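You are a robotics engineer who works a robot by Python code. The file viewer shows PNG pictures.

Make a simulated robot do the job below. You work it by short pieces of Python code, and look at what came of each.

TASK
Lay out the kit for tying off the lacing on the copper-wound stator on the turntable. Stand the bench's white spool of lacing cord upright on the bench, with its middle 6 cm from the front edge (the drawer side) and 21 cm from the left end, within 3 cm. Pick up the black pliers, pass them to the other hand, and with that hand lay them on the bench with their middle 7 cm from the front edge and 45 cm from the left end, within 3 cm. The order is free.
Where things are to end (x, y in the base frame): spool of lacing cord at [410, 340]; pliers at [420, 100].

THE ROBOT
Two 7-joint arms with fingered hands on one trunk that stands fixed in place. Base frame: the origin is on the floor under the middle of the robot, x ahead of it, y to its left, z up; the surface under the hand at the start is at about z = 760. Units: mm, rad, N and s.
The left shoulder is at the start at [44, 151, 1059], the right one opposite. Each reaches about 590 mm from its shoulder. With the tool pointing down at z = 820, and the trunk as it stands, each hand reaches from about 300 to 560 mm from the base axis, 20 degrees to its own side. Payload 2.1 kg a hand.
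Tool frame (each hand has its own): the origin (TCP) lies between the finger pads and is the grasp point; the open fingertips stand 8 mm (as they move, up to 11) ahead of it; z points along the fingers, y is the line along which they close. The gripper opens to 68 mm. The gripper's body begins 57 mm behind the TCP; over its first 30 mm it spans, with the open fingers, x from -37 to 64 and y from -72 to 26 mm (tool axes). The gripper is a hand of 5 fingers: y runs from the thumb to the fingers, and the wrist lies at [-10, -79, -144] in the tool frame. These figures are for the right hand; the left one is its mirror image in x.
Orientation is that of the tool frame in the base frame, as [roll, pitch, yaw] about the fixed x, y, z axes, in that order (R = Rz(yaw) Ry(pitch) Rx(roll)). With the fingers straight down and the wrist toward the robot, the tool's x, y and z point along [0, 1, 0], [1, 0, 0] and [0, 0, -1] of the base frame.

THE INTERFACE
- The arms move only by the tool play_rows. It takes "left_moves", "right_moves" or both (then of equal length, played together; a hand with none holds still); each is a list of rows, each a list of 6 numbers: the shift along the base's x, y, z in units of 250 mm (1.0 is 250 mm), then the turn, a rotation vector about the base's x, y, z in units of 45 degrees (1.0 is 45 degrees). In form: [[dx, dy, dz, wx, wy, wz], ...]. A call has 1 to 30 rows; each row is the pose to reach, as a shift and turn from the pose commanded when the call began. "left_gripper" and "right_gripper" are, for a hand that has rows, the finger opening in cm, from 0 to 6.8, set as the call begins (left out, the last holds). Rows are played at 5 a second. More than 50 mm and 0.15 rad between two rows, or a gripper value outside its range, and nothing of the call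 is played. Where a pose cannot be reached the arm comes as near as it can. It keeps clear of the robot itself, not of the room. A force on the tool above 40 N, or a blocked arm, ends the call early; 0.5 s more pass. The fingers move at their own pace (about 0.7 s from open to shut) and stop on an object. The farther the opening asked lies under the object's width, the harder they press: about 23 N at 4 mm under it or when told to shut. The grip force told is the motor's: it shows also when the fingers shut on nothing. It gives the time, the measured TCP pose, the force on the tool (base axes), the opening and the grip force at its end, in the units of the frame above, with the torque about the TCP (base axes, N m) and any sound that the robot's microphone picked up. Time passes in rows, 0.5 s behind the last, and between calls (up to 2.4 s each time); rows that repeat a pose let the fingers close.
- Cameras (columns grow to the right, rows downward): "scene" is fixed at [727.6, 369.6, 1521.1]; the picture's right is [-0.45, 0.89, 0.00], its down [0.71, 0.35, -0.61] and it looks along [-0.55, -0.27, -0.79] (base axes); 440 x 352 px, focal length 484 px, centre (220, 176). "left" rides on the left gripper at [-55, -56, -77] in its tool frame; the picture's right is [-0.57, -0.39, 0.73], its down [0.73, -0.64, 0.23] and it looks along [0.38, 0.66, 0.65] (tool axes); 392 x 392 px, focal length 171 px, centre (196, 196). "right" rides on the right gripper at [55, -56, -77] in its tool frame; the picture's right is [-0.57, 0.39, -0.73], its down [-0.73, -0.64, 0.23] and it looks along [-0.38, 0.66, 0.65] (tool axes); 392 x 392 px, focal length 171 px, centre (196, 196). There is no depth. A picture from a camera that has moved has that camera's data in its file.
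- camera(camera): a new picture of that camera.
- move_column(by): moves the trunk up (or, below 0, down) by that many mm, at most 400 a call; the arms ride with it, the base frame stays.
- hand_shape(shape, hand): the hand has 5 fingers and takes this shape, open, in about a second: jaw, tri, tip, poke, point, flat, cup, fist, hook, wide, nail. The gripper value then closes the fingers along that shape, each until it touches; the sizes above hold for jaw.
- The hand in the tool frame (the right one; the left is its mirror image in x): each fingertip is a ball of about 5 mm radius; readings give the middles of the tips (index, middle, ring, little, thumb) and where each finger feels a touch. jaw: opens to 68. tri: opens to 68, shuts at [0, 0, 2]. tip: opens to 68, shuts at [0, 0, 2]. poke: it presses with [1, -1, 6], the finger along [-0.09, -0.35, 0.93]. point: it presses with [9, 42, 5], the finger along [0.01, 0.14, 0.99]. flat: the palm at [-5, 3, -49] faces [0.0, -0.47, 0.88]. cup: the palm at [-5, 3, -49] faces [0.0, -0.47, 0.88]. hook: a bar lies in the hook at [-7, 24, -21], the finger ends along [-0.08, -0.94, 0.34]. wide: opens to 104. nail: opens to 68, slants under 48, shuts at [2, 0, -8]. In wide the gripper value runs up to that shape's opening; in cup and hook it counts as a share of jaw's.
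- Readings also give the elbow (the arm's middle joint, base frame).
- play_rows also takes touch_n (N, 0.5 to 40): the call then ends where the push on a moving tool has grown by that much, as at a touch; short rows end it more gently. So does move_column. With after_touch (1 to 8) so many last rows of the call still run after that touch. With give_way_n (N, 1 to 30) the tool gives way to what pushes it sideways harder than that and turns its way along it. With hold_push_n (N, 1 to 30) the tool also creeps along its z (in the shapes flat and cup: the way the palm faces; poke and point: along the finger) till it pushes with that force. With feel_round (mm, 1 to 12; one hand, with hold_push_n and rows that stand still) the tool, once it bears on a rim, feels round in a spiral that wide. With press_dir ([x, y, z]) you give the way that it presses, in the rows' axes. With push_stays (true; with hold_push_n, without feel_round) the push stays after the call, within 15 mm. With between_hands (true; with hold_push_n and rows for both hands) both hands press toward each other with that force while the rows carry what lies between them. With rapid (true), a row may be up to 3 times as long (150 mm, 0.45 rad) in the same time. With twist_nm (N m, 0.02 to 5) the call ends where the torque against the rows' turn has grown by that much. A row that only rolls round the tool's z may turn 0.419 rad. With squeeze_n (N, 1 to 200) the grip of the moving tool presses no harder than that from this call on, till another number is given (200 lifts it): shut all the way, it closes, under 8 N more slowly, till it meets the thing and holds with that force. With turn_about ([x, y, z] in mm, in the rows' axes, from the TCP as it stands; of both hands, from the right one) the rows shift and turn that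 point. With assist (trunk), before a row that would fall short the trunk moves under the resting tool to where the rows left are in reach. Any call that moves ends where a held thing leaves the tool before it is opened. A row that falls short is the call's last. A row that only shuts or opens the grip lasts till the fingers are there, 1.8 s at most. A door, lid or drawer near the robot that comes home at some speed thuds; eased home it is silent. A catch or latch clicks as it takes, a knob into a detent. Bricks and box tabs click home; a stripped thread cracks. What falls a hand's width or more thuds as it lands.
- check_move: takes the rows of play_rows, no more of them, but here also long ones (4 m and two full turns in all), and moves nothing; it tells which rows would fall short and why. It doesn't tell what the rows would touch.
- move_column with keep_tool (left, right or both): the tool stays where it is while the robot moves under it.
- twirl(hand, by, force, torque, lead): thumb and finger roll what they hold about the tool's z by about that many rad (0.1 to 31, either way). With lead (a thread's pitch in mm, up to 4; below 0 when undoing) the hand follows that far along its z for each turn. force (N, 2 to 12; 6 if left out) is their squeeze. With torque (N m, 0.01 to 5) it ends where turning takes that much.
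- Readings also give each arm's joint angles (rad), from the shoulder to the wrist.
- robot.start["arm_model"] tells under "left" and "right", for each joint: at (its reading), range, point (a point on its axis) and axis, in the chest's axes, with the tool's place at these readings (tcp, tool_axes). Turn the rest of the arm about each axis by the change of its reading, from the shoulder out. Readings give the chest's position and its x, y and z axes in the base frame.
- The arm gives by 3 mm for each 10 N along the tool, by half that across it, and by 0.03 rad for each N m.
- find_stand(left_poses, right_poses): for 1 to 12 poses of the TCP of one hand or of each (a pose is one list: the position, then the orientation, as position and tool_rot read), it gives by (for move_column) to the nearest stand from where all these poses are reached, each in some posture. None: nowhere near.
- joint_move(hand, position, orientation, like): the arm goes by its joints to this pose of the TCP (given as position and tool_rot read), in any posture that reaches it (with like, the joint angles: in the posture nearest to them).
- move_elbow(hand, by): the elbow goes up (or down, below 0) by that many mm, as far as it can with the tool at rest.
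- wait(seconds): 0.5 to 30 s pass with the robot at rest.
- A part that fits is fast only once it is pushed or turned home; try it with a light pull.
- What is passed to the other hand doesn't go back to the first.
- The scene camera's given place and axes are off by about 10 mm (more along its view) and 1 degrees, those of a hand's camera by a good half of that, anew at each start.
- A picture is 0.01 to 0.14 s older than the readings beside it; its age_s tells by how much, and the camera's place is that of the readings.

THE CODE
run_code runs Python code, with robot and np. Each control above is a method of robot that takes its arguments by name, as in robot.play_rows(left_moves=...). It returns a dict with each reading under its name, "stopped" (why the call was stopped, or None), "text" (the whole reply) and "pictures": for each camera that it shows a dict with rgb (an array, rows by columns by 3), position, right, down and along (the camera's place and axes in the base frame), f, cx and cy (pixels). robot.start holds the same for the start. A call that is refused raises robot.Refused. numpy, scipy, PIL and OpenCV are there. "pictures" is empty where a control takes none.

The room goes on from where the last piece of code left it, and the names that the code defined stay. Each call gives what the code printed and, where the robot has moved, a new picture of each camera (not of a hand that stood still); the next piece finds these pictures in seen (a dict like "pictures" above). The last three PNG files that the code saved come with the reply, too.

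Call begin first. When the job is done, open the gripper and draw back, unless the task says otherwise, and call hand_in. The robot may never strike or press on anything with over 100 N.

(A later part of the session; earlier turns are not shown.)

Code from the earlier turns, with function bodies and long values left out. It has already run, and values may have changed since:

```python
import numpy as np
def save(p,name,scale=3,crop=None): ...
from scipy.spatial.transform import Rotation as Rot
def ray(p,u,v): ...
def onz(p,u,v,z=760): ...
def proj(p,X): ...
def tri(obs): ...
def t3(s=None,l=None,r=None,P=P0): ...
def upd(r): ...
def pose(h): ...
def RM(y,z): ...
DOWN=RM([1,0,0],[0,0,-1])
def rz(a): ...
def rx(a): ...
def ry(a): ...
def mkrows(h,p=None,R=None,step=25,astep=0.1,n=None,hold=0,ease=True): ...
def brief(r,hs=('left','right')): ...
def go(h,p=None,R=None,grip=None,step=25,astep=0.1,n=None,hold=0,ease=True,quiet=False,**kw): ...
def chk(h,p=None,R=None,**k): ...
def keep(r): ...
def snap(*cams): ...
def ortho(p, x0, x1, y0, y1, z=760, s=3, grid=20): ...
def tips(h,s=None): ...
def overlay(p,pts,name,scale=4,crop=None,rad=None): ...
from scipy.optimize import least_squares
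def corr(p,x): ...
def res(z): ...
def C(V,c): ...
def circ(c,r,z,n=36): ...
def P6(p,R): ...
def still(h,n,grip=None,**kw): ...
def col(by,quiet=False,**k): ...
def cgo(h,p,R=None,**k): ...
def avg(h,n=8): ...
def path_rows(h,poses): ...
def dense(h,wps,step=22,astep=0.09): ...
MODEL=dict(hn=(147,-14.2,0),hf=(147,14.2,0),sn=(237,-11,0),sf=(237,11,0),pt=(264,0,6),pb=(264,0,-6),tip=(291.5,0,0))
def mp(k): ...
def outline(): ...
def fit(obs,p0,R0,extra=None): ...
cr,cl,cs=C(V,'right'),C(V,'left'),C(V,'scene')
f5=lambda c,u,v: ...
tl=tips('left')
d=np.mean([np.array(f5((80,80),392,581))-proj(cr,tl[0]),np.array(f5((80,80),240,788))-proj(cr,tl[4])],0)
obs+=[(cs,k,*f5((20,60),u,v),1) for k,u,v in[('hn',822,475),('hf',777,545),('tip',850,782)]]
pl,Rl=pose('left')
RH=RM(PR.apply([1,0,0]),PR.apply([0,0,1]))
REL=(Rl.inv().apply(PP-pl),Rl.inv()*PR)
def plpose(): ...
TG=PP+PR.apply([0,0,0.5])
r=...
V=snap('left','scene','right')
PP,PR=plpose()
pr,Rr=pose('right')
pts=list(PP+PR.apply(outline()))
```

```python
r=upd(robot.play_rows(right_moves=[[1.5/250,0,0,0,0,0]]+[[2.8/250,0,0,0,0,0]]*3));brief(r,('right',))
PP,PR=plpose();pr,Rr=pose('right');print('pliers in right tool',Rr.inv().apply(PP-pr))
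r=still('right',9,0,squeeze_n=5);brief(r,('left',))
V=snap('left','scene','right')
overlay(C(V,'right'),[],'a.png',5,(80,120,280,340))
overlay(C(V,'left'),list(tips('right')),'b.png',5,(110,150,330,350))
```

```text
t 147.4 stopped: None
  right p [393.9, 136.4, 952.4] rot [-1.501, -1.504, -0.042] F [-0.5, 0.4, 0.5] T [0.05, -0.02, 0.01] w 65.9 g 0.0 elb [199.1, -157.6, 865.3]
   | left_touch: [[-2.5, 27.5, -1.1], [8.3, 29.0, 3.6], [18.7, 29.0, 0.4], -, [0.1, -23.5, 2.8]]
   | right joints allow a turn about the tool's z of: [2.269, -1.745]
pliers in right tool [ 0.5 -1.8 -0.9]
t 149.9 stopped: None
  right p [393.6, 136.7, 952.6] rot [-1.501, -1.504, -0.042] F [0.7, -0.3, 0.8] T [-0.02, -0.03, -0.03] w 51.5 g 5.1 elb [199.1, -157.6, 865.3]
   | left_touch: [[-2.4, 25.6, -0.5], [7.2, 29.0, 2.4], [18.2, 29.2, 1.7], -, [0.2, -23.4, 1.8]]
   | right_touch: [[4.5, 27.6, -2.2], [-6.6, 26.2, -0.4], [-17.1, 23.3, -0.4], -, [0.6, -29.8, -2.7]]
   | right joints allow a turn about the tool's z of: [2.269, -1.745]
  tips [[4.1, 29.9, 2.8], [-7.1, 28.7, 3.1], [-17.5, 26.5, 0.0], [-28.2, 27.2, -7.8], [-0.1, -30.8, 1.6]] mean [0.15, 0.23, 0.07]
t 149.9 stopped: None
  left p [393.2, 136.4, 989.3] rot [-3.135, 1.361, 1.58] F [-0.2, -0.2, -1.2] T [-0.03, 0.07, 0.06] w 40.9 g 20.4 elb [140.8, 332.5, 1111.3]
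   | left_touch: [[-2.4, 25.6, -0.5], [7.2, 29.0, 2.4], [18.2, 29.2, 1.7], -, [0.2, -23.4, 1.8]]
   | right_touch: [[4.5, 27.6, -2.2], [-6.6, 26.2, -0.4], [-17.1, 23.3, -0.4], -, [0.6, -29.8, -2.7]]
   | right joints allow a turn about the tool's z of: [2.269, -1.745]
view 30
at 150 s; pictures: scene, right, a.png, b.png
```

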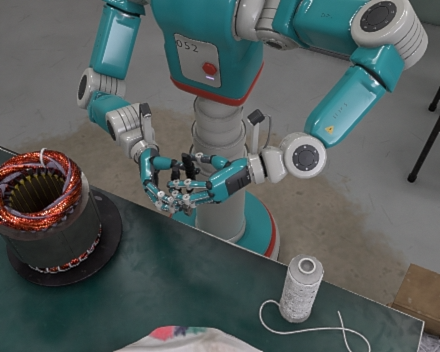

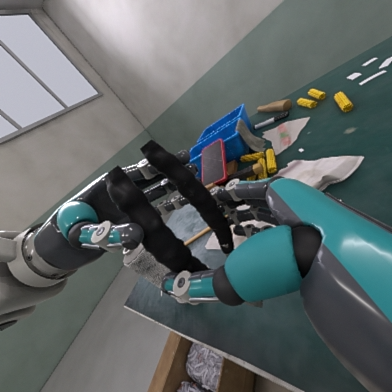

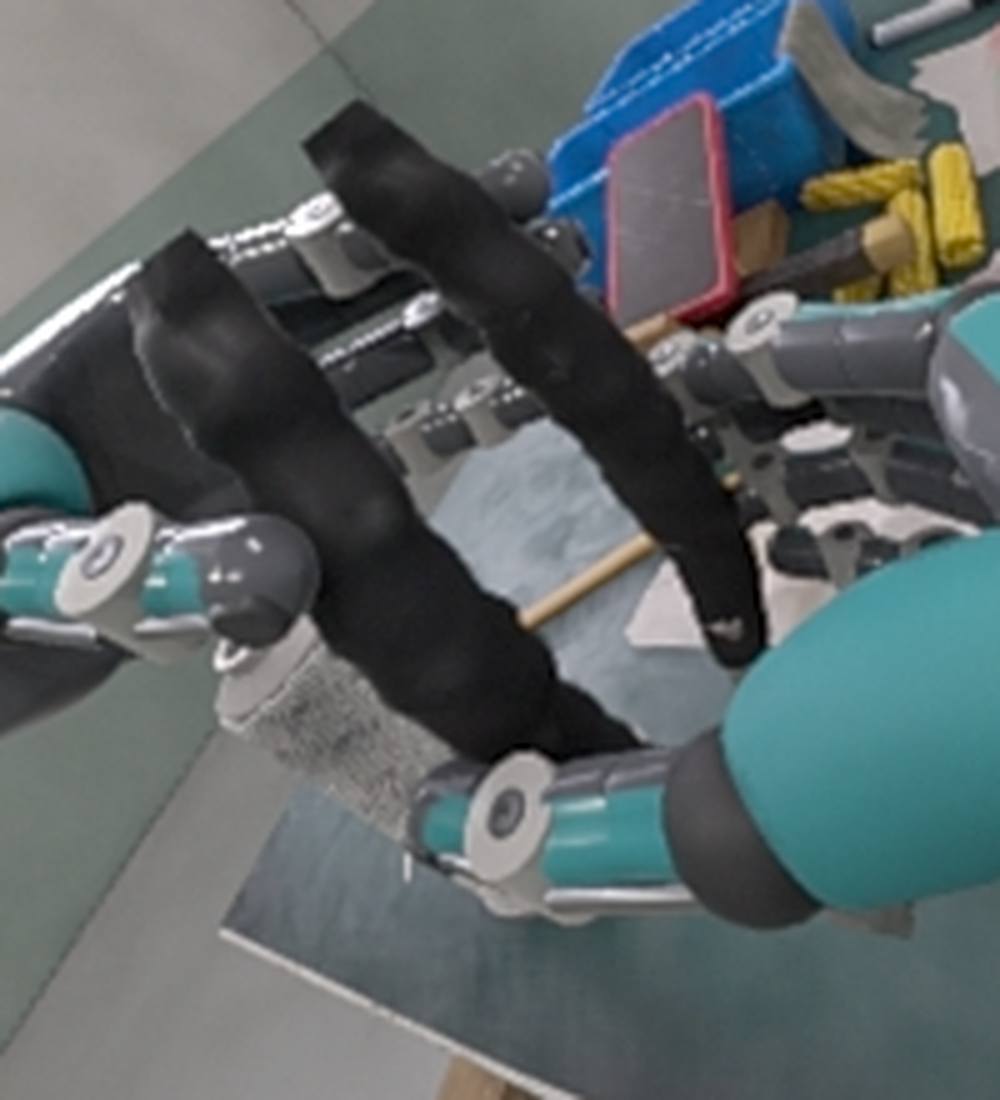

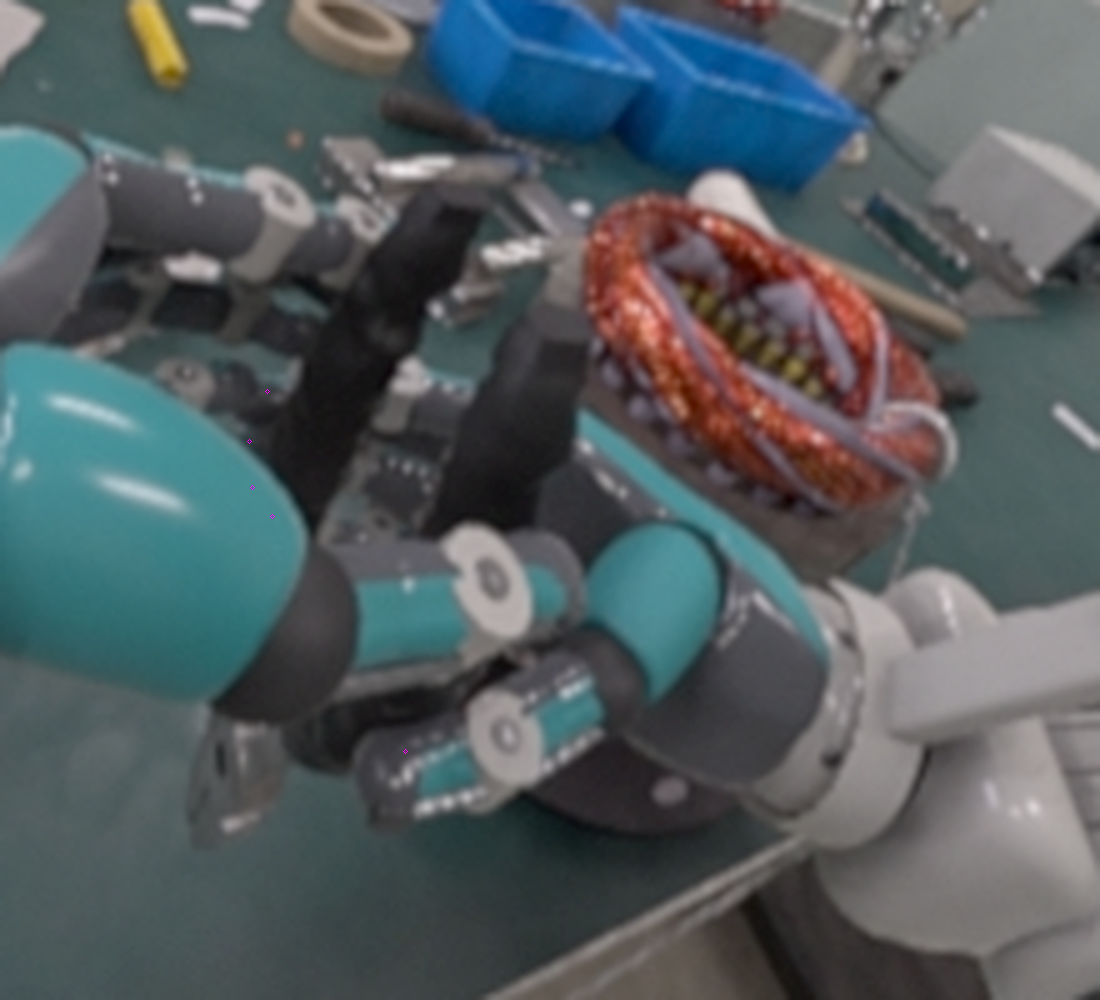

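```python
r=still('right',5,0,squeeze_n=17)
assert r['right_grasp_force']>13 and r['right_width']>40
r=still('left',4,0,squeeze_n=4);brief(r,('right',))
assert r['right_grasp_force']>13 and r['right_width']>40
r=still('left',6,6.8);brief(r,('right',));print(r['right_mean force'])
V=snap('left','scene','right')
overlay(C(V,'right'),[],'a.png',5,(80,120,280,340))
overlay(C(V,'left'),list(tips('right')),'b.png',5,(110,150,330,350))
```

```text
t 151.0 stopped: None
  right p [393.4, 136.7, 952.4] rot [-1.499, -1.506, -0.043] F [-0.1, 0.2, -0.1] T [0.04, -0.08, 0.08] w 48.0 g 16.3 elb [199.1, -157.6, 865.3]
   | left_touch: [[-2.5, 27.3, 0.0], [6.0, 29.1, 2.7], [17.2, 28.9, 1.8], -, [0.9, -23.5, 1.9]]
   | right_touch: [[4.7, 27.9, -3.3], [-7.2, 26.2, -1.3], [-17.0, 22.1, -0.3], -, [0.1, -28.2, -2.0]]
   | right joints allow a turn about the tool's z of: [2.269, -1.745]
  tips [[4.4, 29.0, 3.2], [-8.1, 26.3, 2.9], [-18.4, 23.6, 0.3], [-28.0, 24.9, -8.4], [-0.1, -28.7, 2.1]] mean [0.27, 0.15, 0.28]
t 152.3 stopped: None
  left p [393.0, 136.5, 989.3] rot [3.103, 1.359, 1.533] F [-0.4, 0.3, -0.5] T [-0.04, 0.04, -0.02] w 51.8 g 4.2 elb [139.1, 328.9, 1112.7]
   | left_touch: [[-2.8, 27.3, -0.2], [8.7, 28.8, 1.5], [18.2, 29.1, 1.9], -, [0.9, -23.4, 1.9]]
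   | right_touch: [[5.4, 28.3, -3.4], [-7.1, 25.8, -2.5], [-16.6, 21.7, -0.9], -, [-0.3, -27.5, -2.5]]
   | left joints allow a turn about the tool's z of: [1.571, -0.524]
  tips [[-3.4, 31.5, 4.0], [7.4, 32.4, 2.0], [17.6, 32.0, 0.1], [28.0, 27.5, -7.8], [0.1, -26.1, 1.9]] mean [-0.05, -0.21, -0.3]
t 152.3 stopped: None
  right p [393.4, 136.6, 952.3] rot [-1.456, -1.504, -0.085] F [-0.8, 0.2, -0.1] T [0.02, -0.03, 0.03] w 47.3 g 17.2 elb [199.1, -157.6, 865.3]
   | left_touch: [[-2.8, 27.3, -0.2], [8.7, 28.8, 1.5], [18.2, 29.1, 1.9], -, [0.9, -23.4, 1.9]]
   | right_touch: [[5.4, 28.3, -3.4], [-7.1, 25.8, -2.5], [-16.6, 21.7, -0.9], -, [-0.3, -27.5, -2.5]]
   | left joints allow a turn about the tool's z of: [1.571, -0.524]
t 155.4 stopped: None
  left p [392.1, 135.6, 989.5] rot [3.111, 1.357, 1.542] F [0.2, 0.1, 0.5] T [-0.02, 0.01, -0.02] w 65.0 g 0.0 elb [138.9, 333.5, 1111.8]
   | right_touch: [[4.1, 28.9, -3.6], [-7.0, 27.5, -4.4], [-17.1, 24.2, -6.0], -, [0.2, -26.6, -2.0]]
   | left joints allow a turn about the tool's z of: [1.571, -0.524]
  tips [[-4.3, 36.4, 2.5], [7.0, 38.7, 2.7], [18.5, 38.5, 0.1], [27.6, 38.1, -12.6], [0.2, -39.7, 1.4]] mean [0.19, -0.06, 0.08]
t 155.4 stopped: None
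  right p [393.5, 136.5, 952.3] rot [-1.456, -1.504, -0.085] F [0.6, -0.4, -0.1] T [0.02, 0.03, 0.0] w 42.1 g 16.9 elb [199.1, -157.6, 865.3]
   | right_touch: [[4.1, 28.9, -3.6], [-7.0, 27.5, -4.4], [-17.1, 24.2, -6.0], -, [0.2, -26.6, -2.0]]
   | left joints allow a turn about the tool's z of: [1.571, -0.524]
[-0.25, 0.12, -0.03]
view 31
at 155 s; pictures: scene, right, left, a.png, b.png
```

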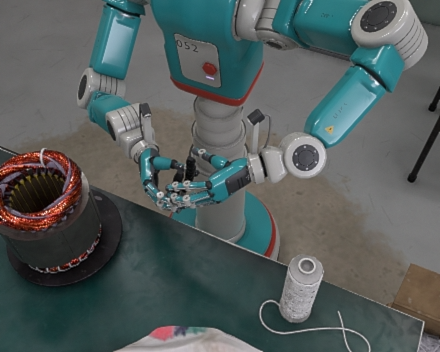

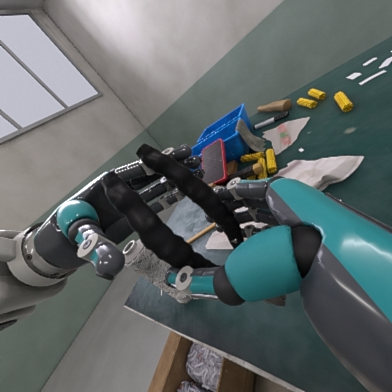

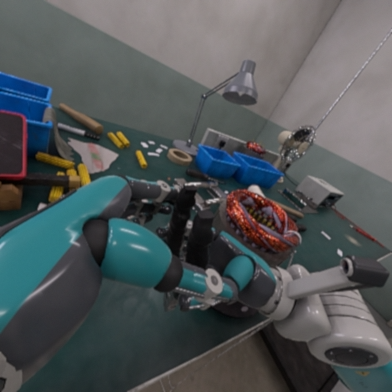

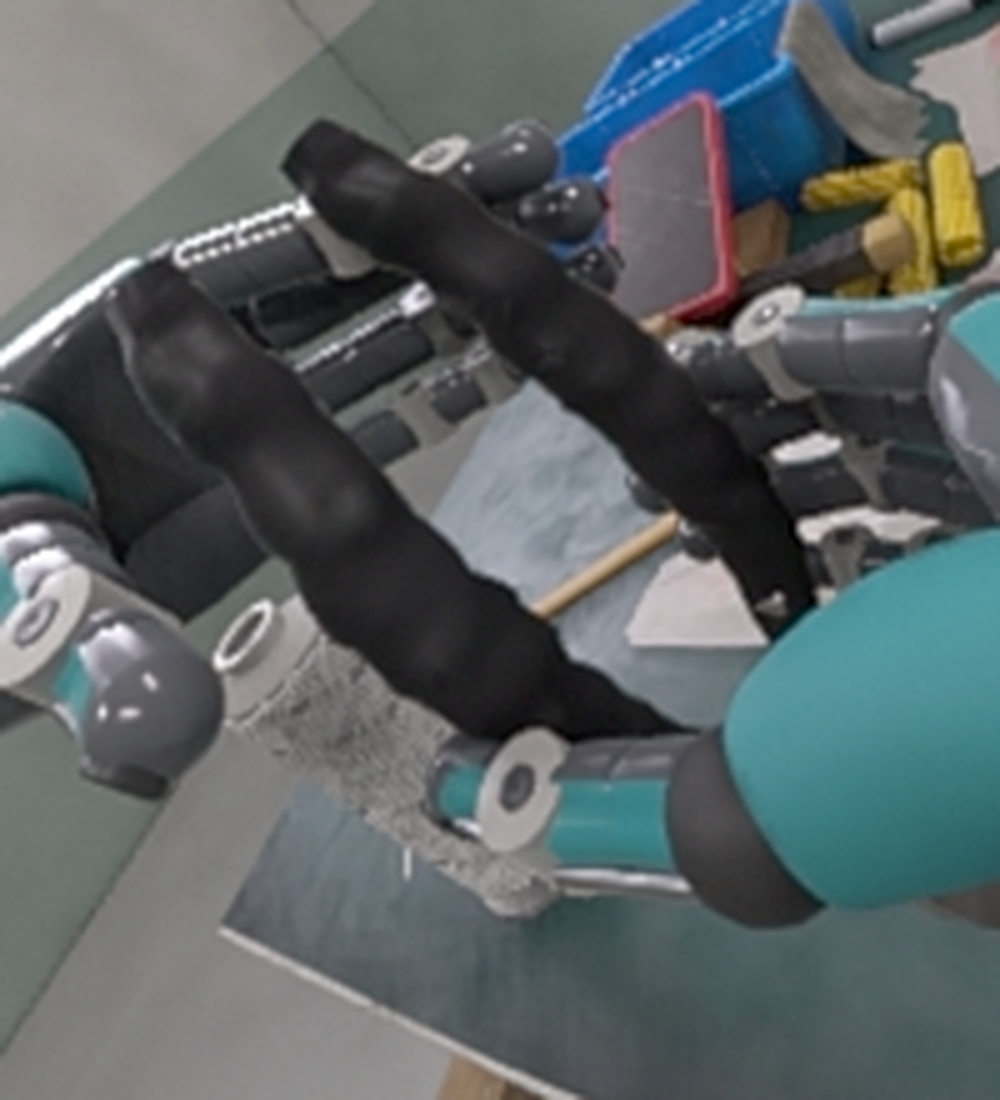

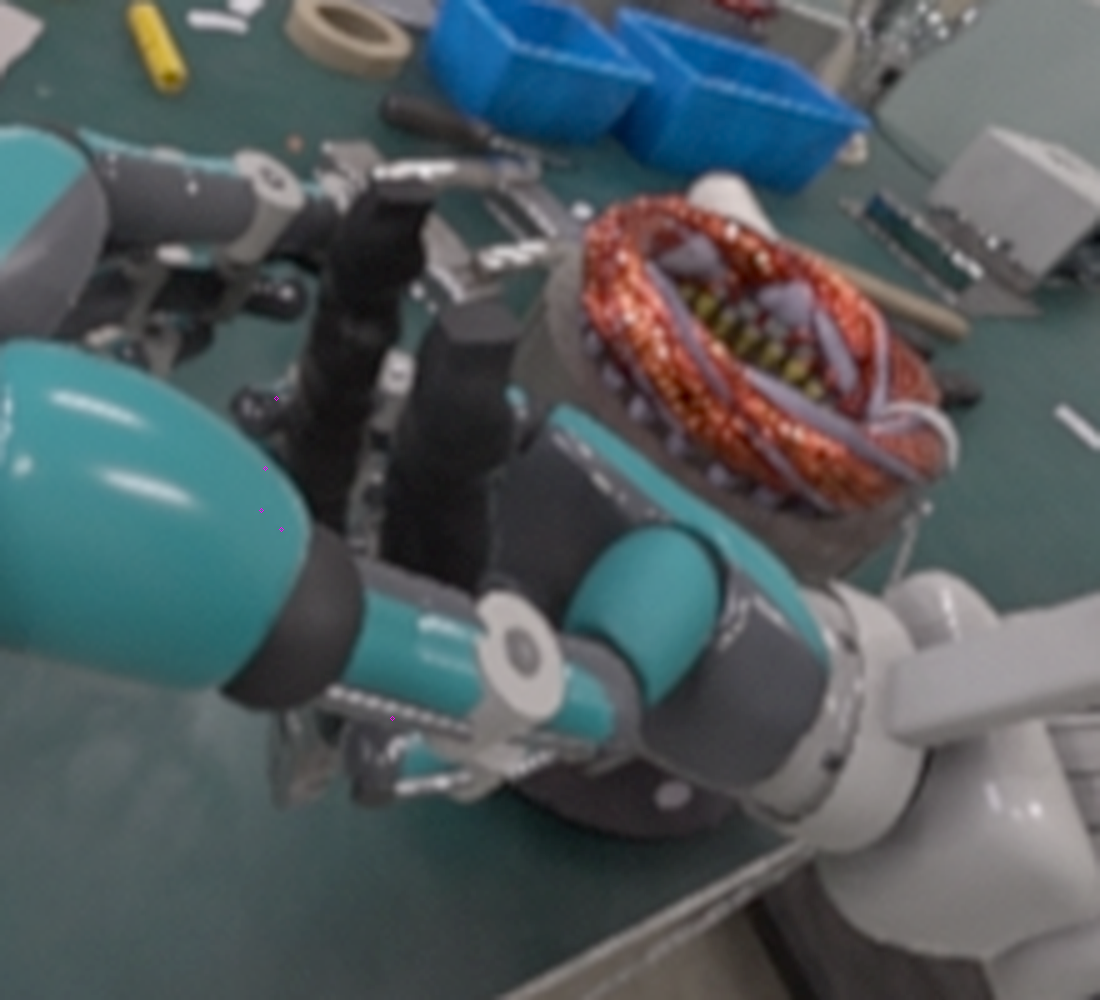

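```python
pl,Rl=pose('left')
r=go('left',pl-Rl.apply([0,0,45]),None,step=6,hold=1);brief(r,('right',))
F,T=avg('right',4)
r=upd(robot.wait(seconds=0.5));brief(r,('right',));print(r['right_fingertips'])
V=snap('left','scene','right')
overlay(C(V,'right'),[],'a.png',5,(80,120,300,340))
overlay(C(V,'left'),list(tips('right')),'b.png',6,(150,150,330,350))
overlay(C(V,'scene'),list(tips('right')),'c.png',8,(110,120,250,240))
```

```text
t 158.0 stopped: None
  left p [392.9, 179.5, 999.5] rot [3.111, 1.357, 1.542] F [-0.3, -0.2, 0.3] T [0.04, -0.04, -0.01] w 65.0 g 0.1 elb [128.6, 330.4, 1120.6]
   | right_touch: [[4.6, 29.4, -4.0], [-6.9, 26.7, -4.3], [-16.5, 24.1, -6.3], -, [0.1, -25.9, -2.1]]
   | left joints allow a turn about the tool's z of: [1.396, -0.524]
t 158.0 stopped: None
  right p [393.5, 136.5, 952.3] rot [-1.456, -1.504, -0.085] F [0.3, -0.4, -0.5] T [0.03, 0.03, -0.01] w 42.0 g 17.3 elb [199.1, -157.6, 865.3]
   | right_touch: [[4.6, 29.4, -4.0], [-6.9, 26.7, -4.3], [-16.5, 24.1, -6.3], -, [0.1, -25.9, -2.1]]
   | left joints allow a turn about the tool's z of: [1.396, -0.524]
right avg F [-0.03, 0.04, 0.12] T [0.0, -0.008, 0.015]
t 160.6 stopped: None
  right p [393.5, 136.6, 952.3] rot [-1.456, -1.504, -0.085] F [-0.3, 0.0, 0.3] T [0.0, 0.01, 0.02] w 41.5 g 16.6 elb [199.1, -157.6, 865.3]
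   | right_touch: [[4.8, 28.5, -4.4], [-7.0, 27.3, -3.3], [-16.4, 24.5, -6.0], -, [0.0, -26.3, -1.9]]
[[4.2, 29.1, 1.9], [-8.2, 23.1, 2.7], [-17.3, 22.0, 0.1], [-28.0, 24.9, -8.4], [0.9, -26.4, 2.8]]
view 32
at 161 s; pictures: scene, left, a.png, b.png, c.png
```

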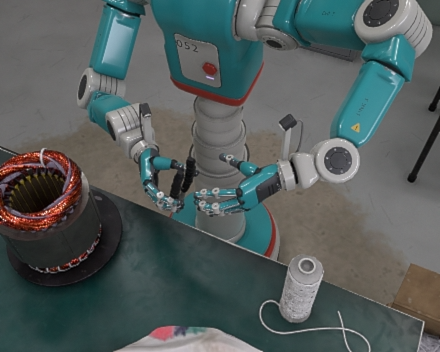

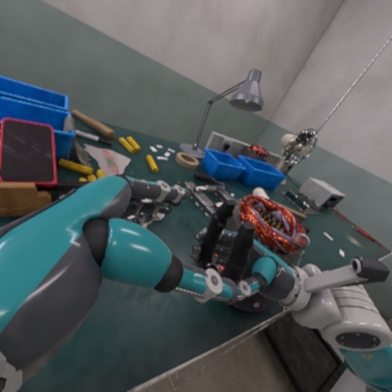

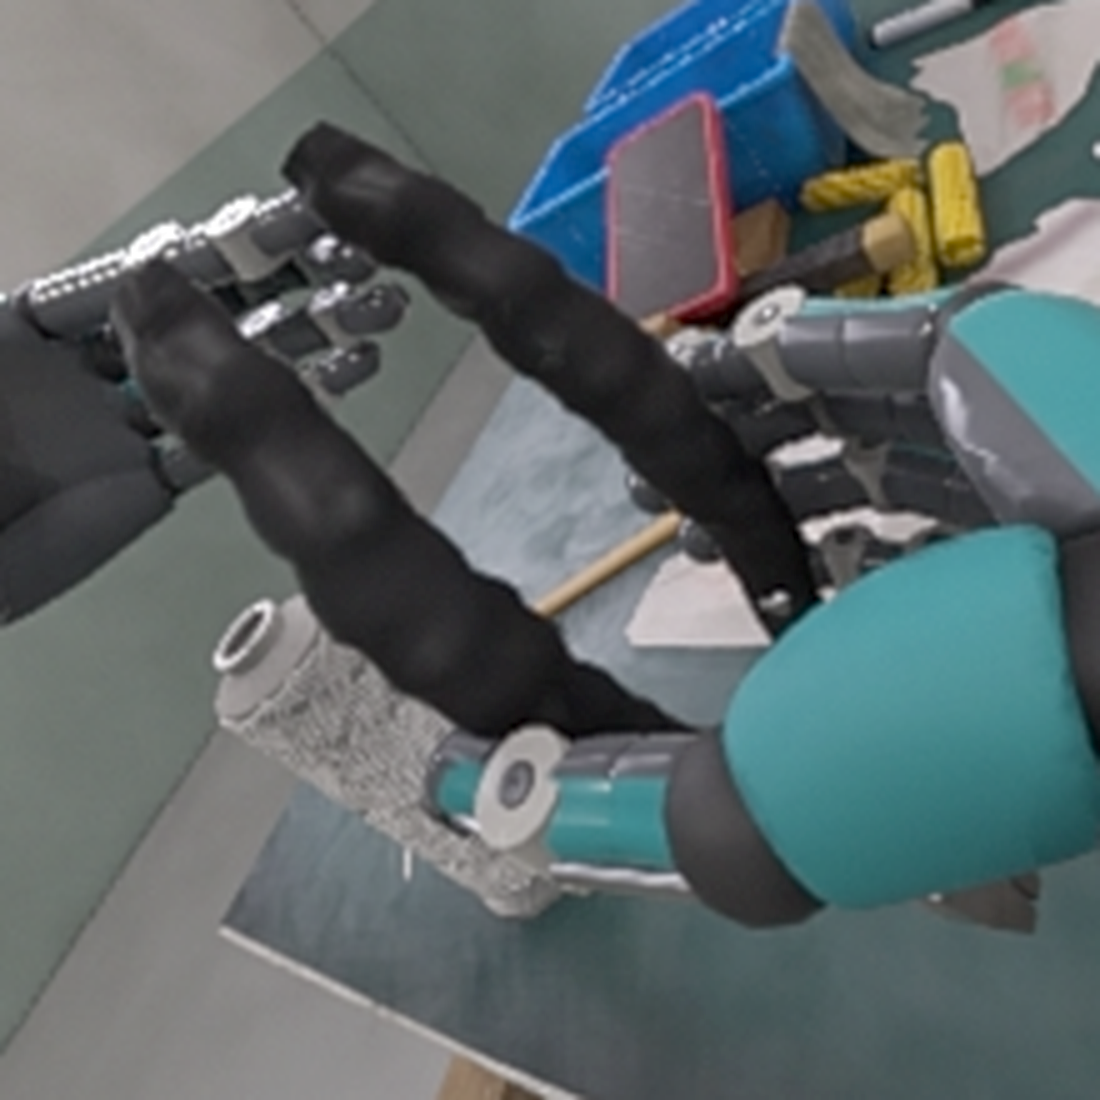

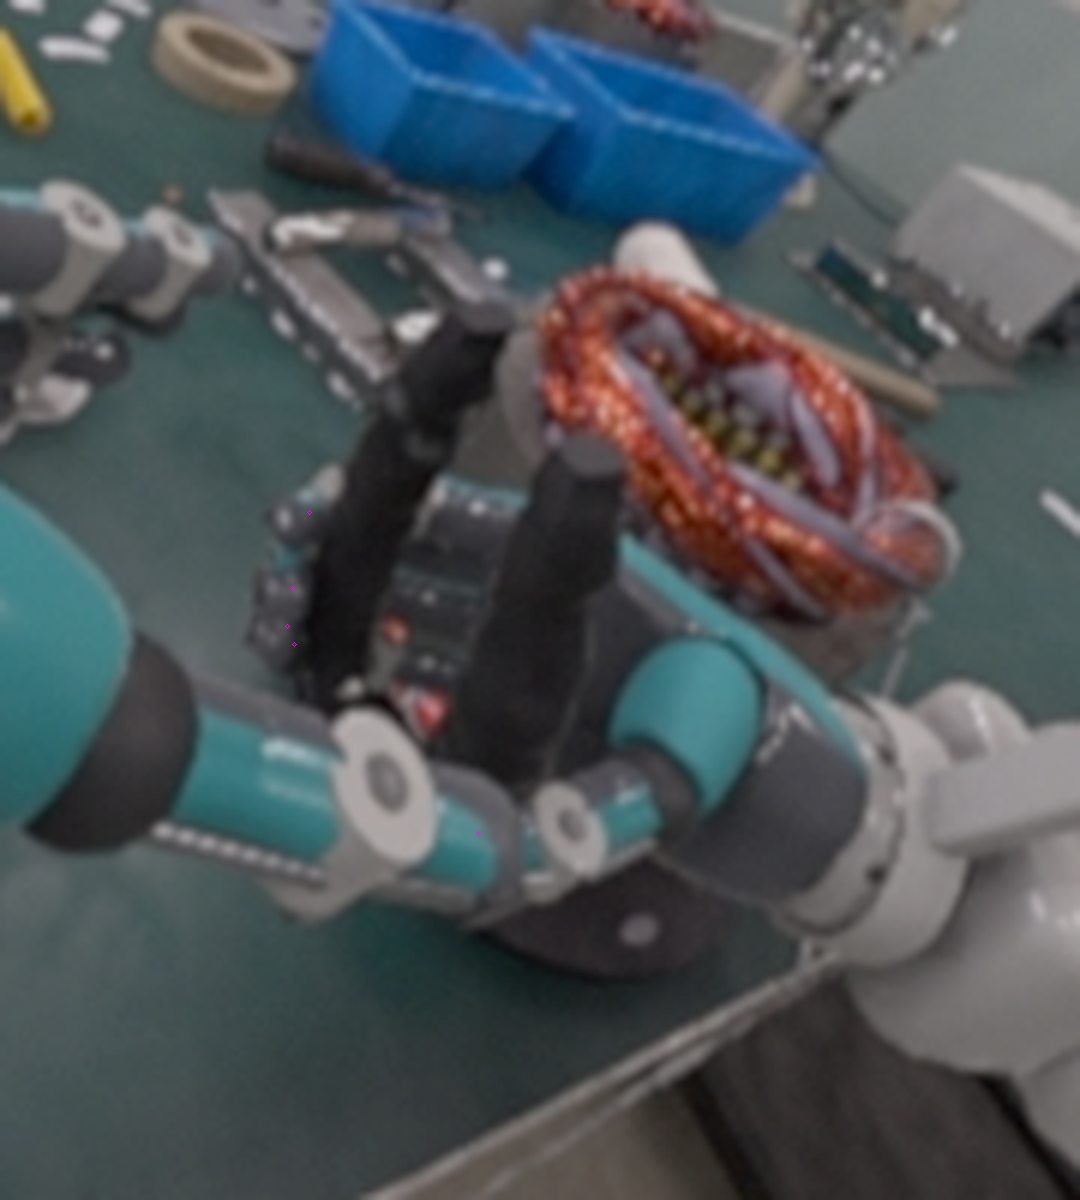

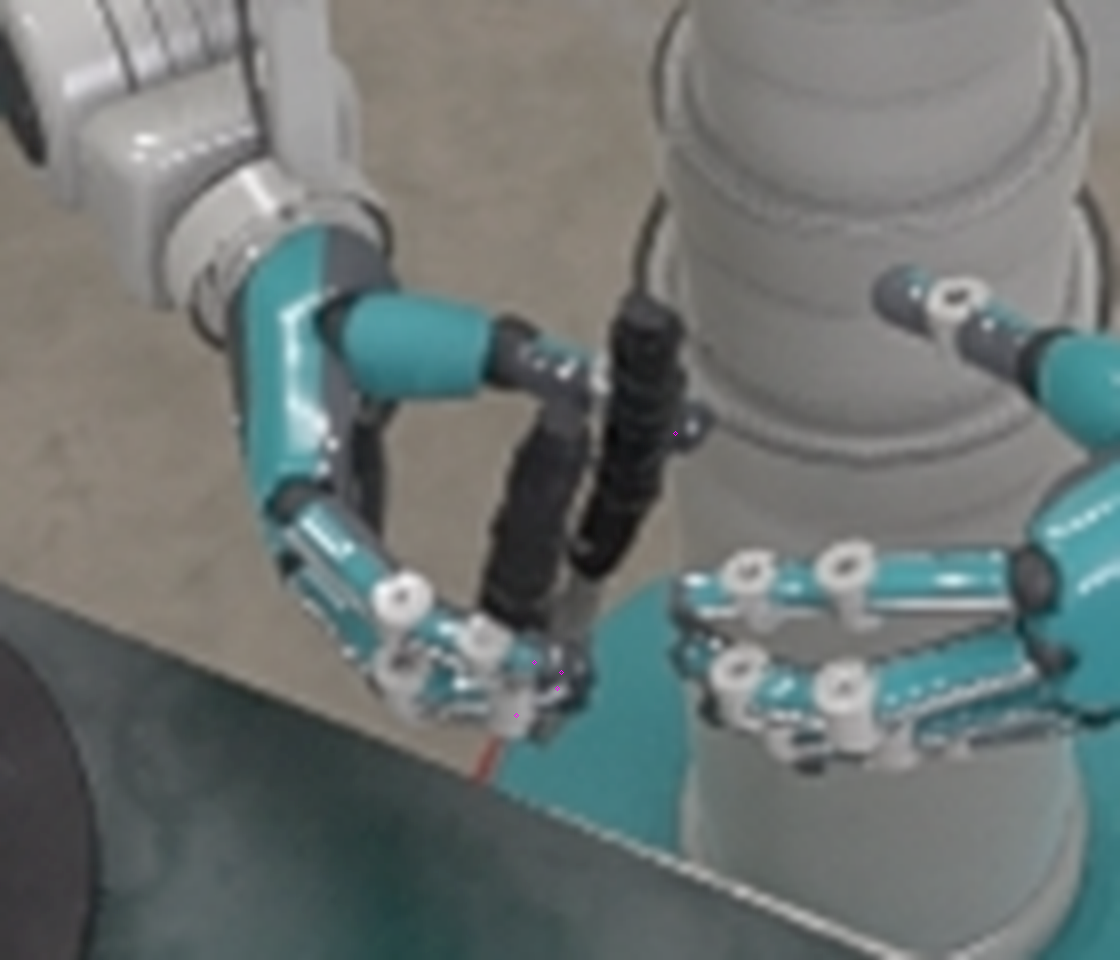

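```python
r=cgo('left',[395,225,1020],rz(25)*rx(-75)*DOWN,step=15,hold=2)
V=snap('left','scene','right')
overlay(C(V,'right'),list(tips('right')),'a.png',5,(80,120,300,340))
overlay(C(V,'left'),list(tips('right')),'b.png',6,(190,130,370,330))
overlay(C(V,'scene'),list(tips('right')),'c.png',10,(120,130,220,230))
```

```text
t 162.2 stopped: None
  left p [395.0, 224.2, 1021.4] rot [-3.113, 1.312, 2.033] F [0.0, 0.0, 0.4] T [0.01, -0.02, -0.02] w 65.0 g 0.1 elb [65.7, 351.2, 1115.2]
   | right_touch: [[4.8, 28.3, -4.4], [-7.0, 27.6, -5.4], [-16.6, 24.1, -5.6], -, [-1.0, -25.9, -1.7]]
   | left joints allow a turn about the tool's z of: [2.269, -0.524]
view 33
at 162 s; pictures: scene, left, a.png, b.png, c.png
```

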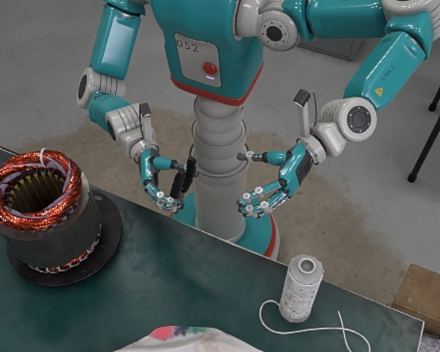

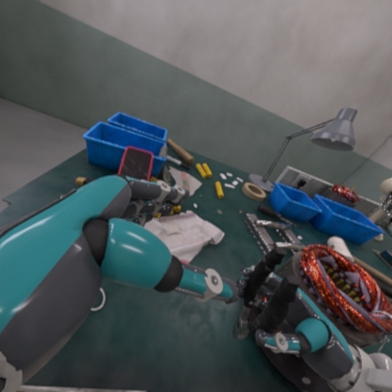

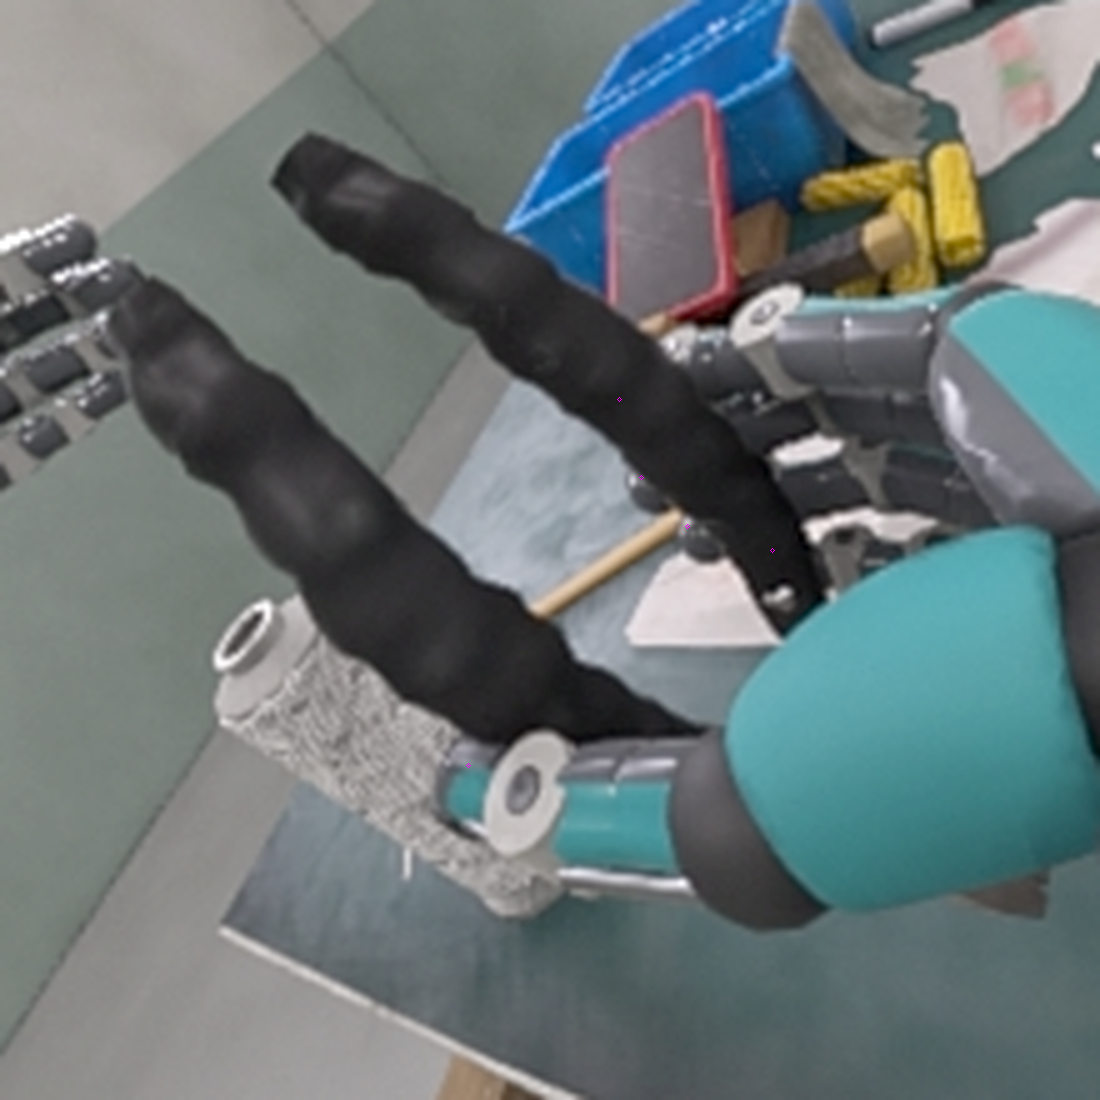

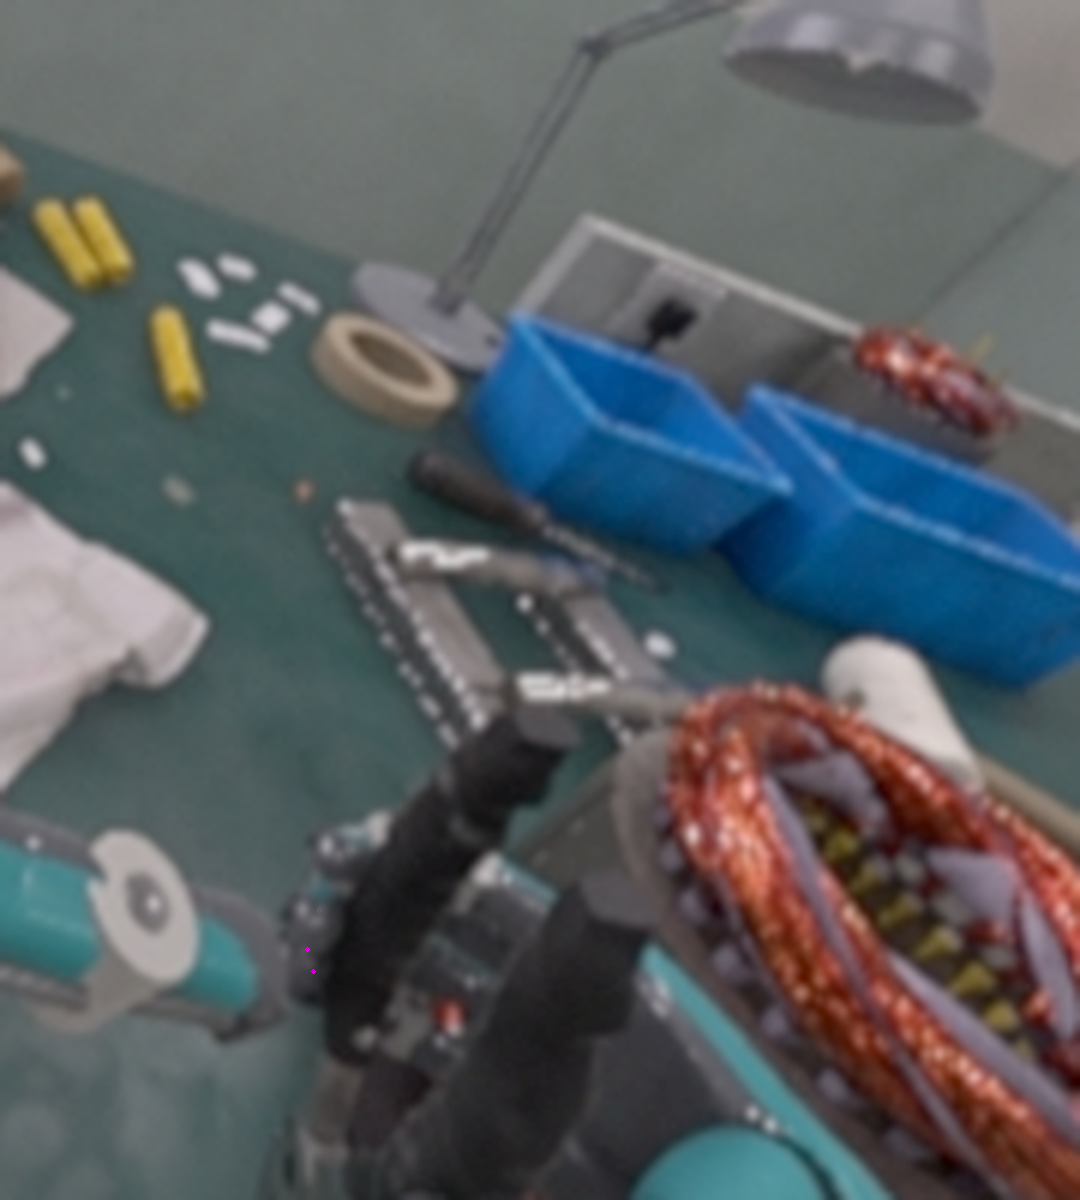

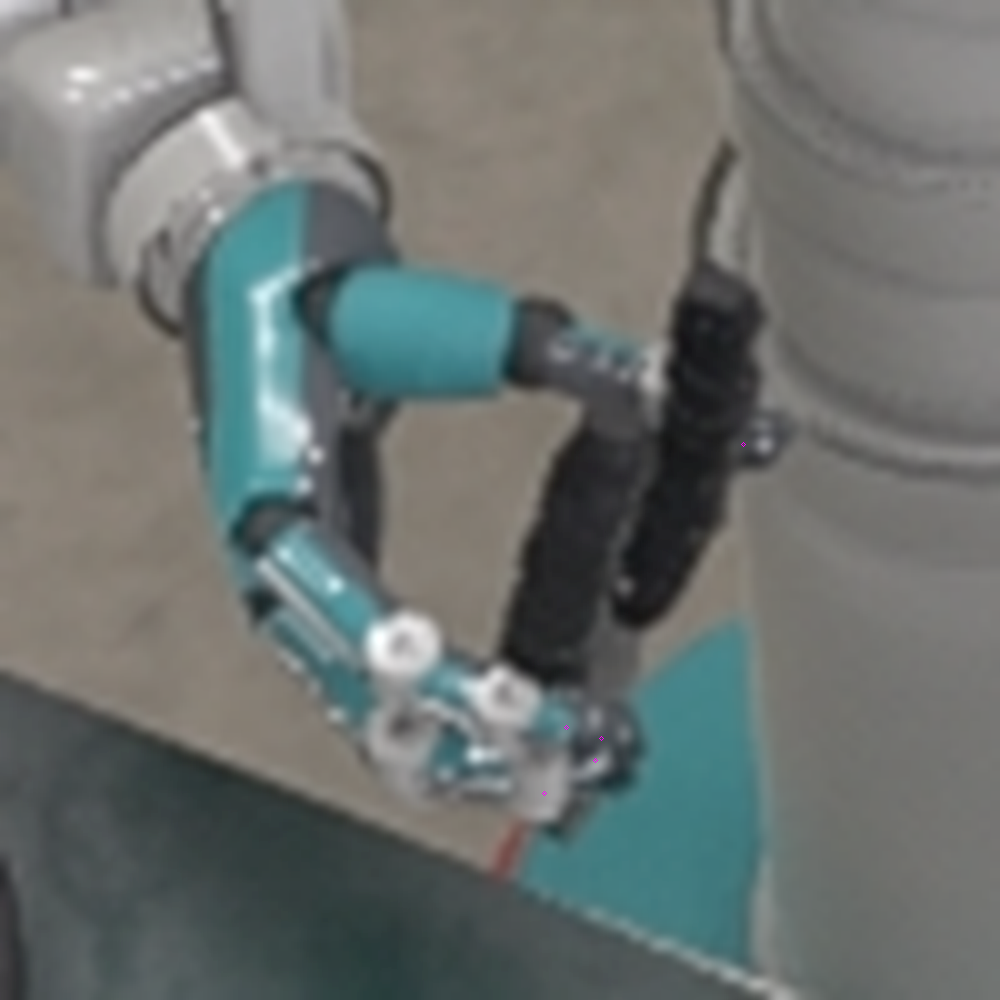

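```python
cr,cl,cs=C(V,'right'),C(V,'left'),C(V,'scene')
fs=lambda c,s,u,v:(c[0]+u/s,c[1]+v/s)
obs=[(cr,k,*(np.array(fs((80,120),5,u,v))-[3,0]),s) for k,u,v,s in[('hn',125,295,3),('hf',292,160,3),('sf',795,618,3),('tip',1045,890,3)]]
obs+=[(cl,k,*fs((190,130),6,u,v),s) for k,u,v,s in[('hf',545,727,1.2),('hn',615,900,1.2),('sf',350,1055,2)]]+[(cl,'tip',239,335,2)]
obs+=[(cs,k,*fs((120,130),10,u,v),1) for k,u,v in[('hn',722,285),('hf',617,405),('sn',635,615),('tip',560,825)]]
PP,PR=fit(obs,np.array([393,134,953.]),rx(-103))
pr,Rr=pose('right')
RELR=(Rr.inv().apply(PP-pr),Rr.inv()*PR)
print(PP,np.degrees((PR*rx(90)).as_rotvec()),'in tool',RELR[0],RELR[1].as_matrix().round(3).tolist())
print('right tips in pliers frame',PR.inv().apply(tips('right')-PP))
pts=list(PP+PR.apply(outline()))
overlay(cr,pts,'a.png',4,(80,120,300,340));overlay(cl,pts,'b.png',7,(210,230,330,360));overlay(cs,pts,'c.png',8,(140,140,220,230))
```

```text
res [-0.2  2.2  0.3  0.6  0.2 -0.  -1.5 -0.2  0.1 -1.   0.2  0.6  0.4 -0.8
 -1.  -0.2  0.3  0.  -1.   2.2 -0.  -0.6 -0.4 -1. ]
[393.8 131.7 953.7] [-13.5   1.   -6.1] in tool [ 1.4  0.1 -4.8] [[0.062, -0.971, -0.231], [0.989, 0.028, 0.147], [-0.136, -0.238, 0.962]]
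right tips in pliers frame [[ 27.9  -3.5  10. ]
 [ 21.5   7.1  12.9]
 [ 19.8  17.6  12.2]
 [ 23.2  30.1   7. ]
 [-28.2   0.6   3.3]]
at 162 s; pictures: a.png, b.png, c.png
```

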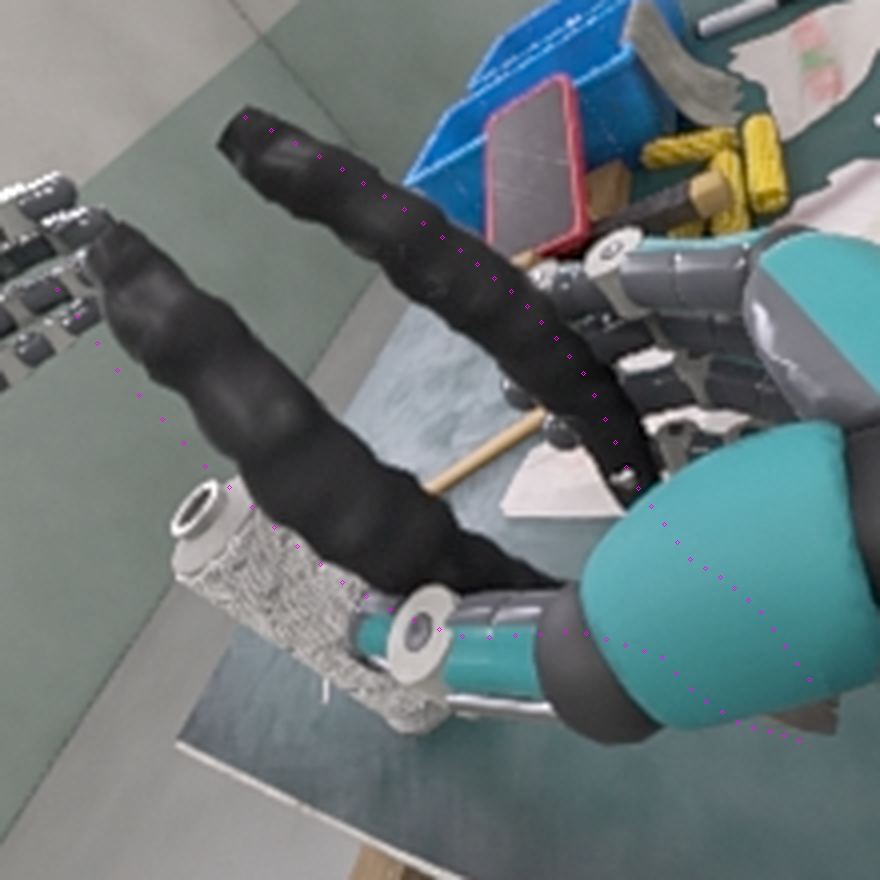

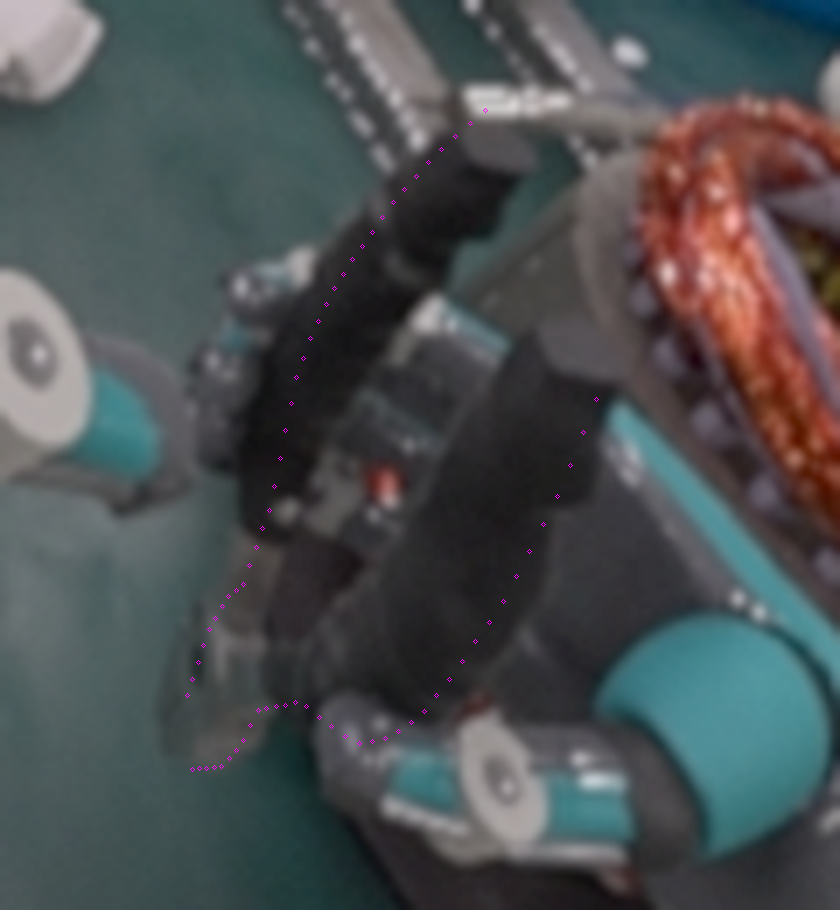

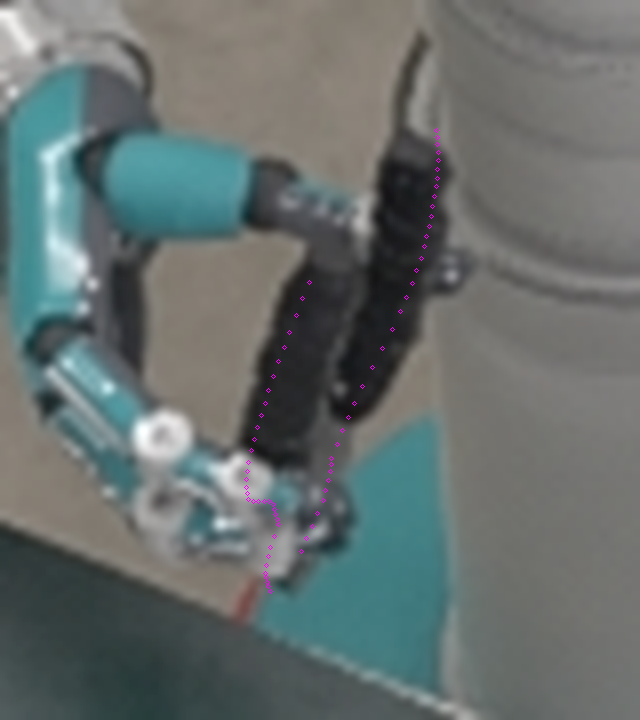

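```python
Rlev=rx(180)*RELR[1].inv()
w=(Rlev*DOWN.inv()).as_rotvec();print(np.degrees(w))
RPL=Rot.from_rotvec(w*[0.8,0.6,1])*DOWN
mid_tool=RELR[0]+RELR[1].apply([0,12.5,0])
TP=np.array([420,99,0])-RPL.apply(mid_tool);TP[2]=769;print(TP)
print(robot.find_stand(right_poses=[P6(TP,RPL),P6(TP+[0,0,60],RPL),P6(TP-[0,0,6],RPL)])['text'])
print(robot.check_move(right_moves=path_rows('right',[([400,125,900],rx(50)*DOWN),(TP+[0,0,70],RPL),(TP,RPL)]))['text'])
r=cgo('left',[310,290,1140],rz(-10)*rx(-50)*DOWN,step=22,hold=1)
```

```text
[13.6  8.2 -2.6]
[419.5 111.  769. ]
by: -100.0
every row is in reach
right fingertips at the last pose, as now bent (base frame): [[447.0, 114.0, 765.0], [441.0, 104.0, 762.0], [439.0, 92.0, 763.0], [442.0, 81.0, 769.0], [391.0, 111.0, 769.0]]
t 165.4 stopped: None
  left p [310.0, 289.0, 1137.7] rot [3.132, 0.873, 1.384] F [0.0, 0.3, -0.2] T [0.0, -0.01, 0.01] w 65.0 g 0.2 elb [87.0, 297.0, 1188.8]
   | right_touch: [[5.0, 28.5, -4.3], [-6.3, 28.2, -7.6], [-16.9, 24.0, -7.1], -, [-1.0, -25.8, -1.6]]
   | left joints allow a turn about the tool's z of: [0.873, -0.175]
at 165 s; pictures: scene, left
```

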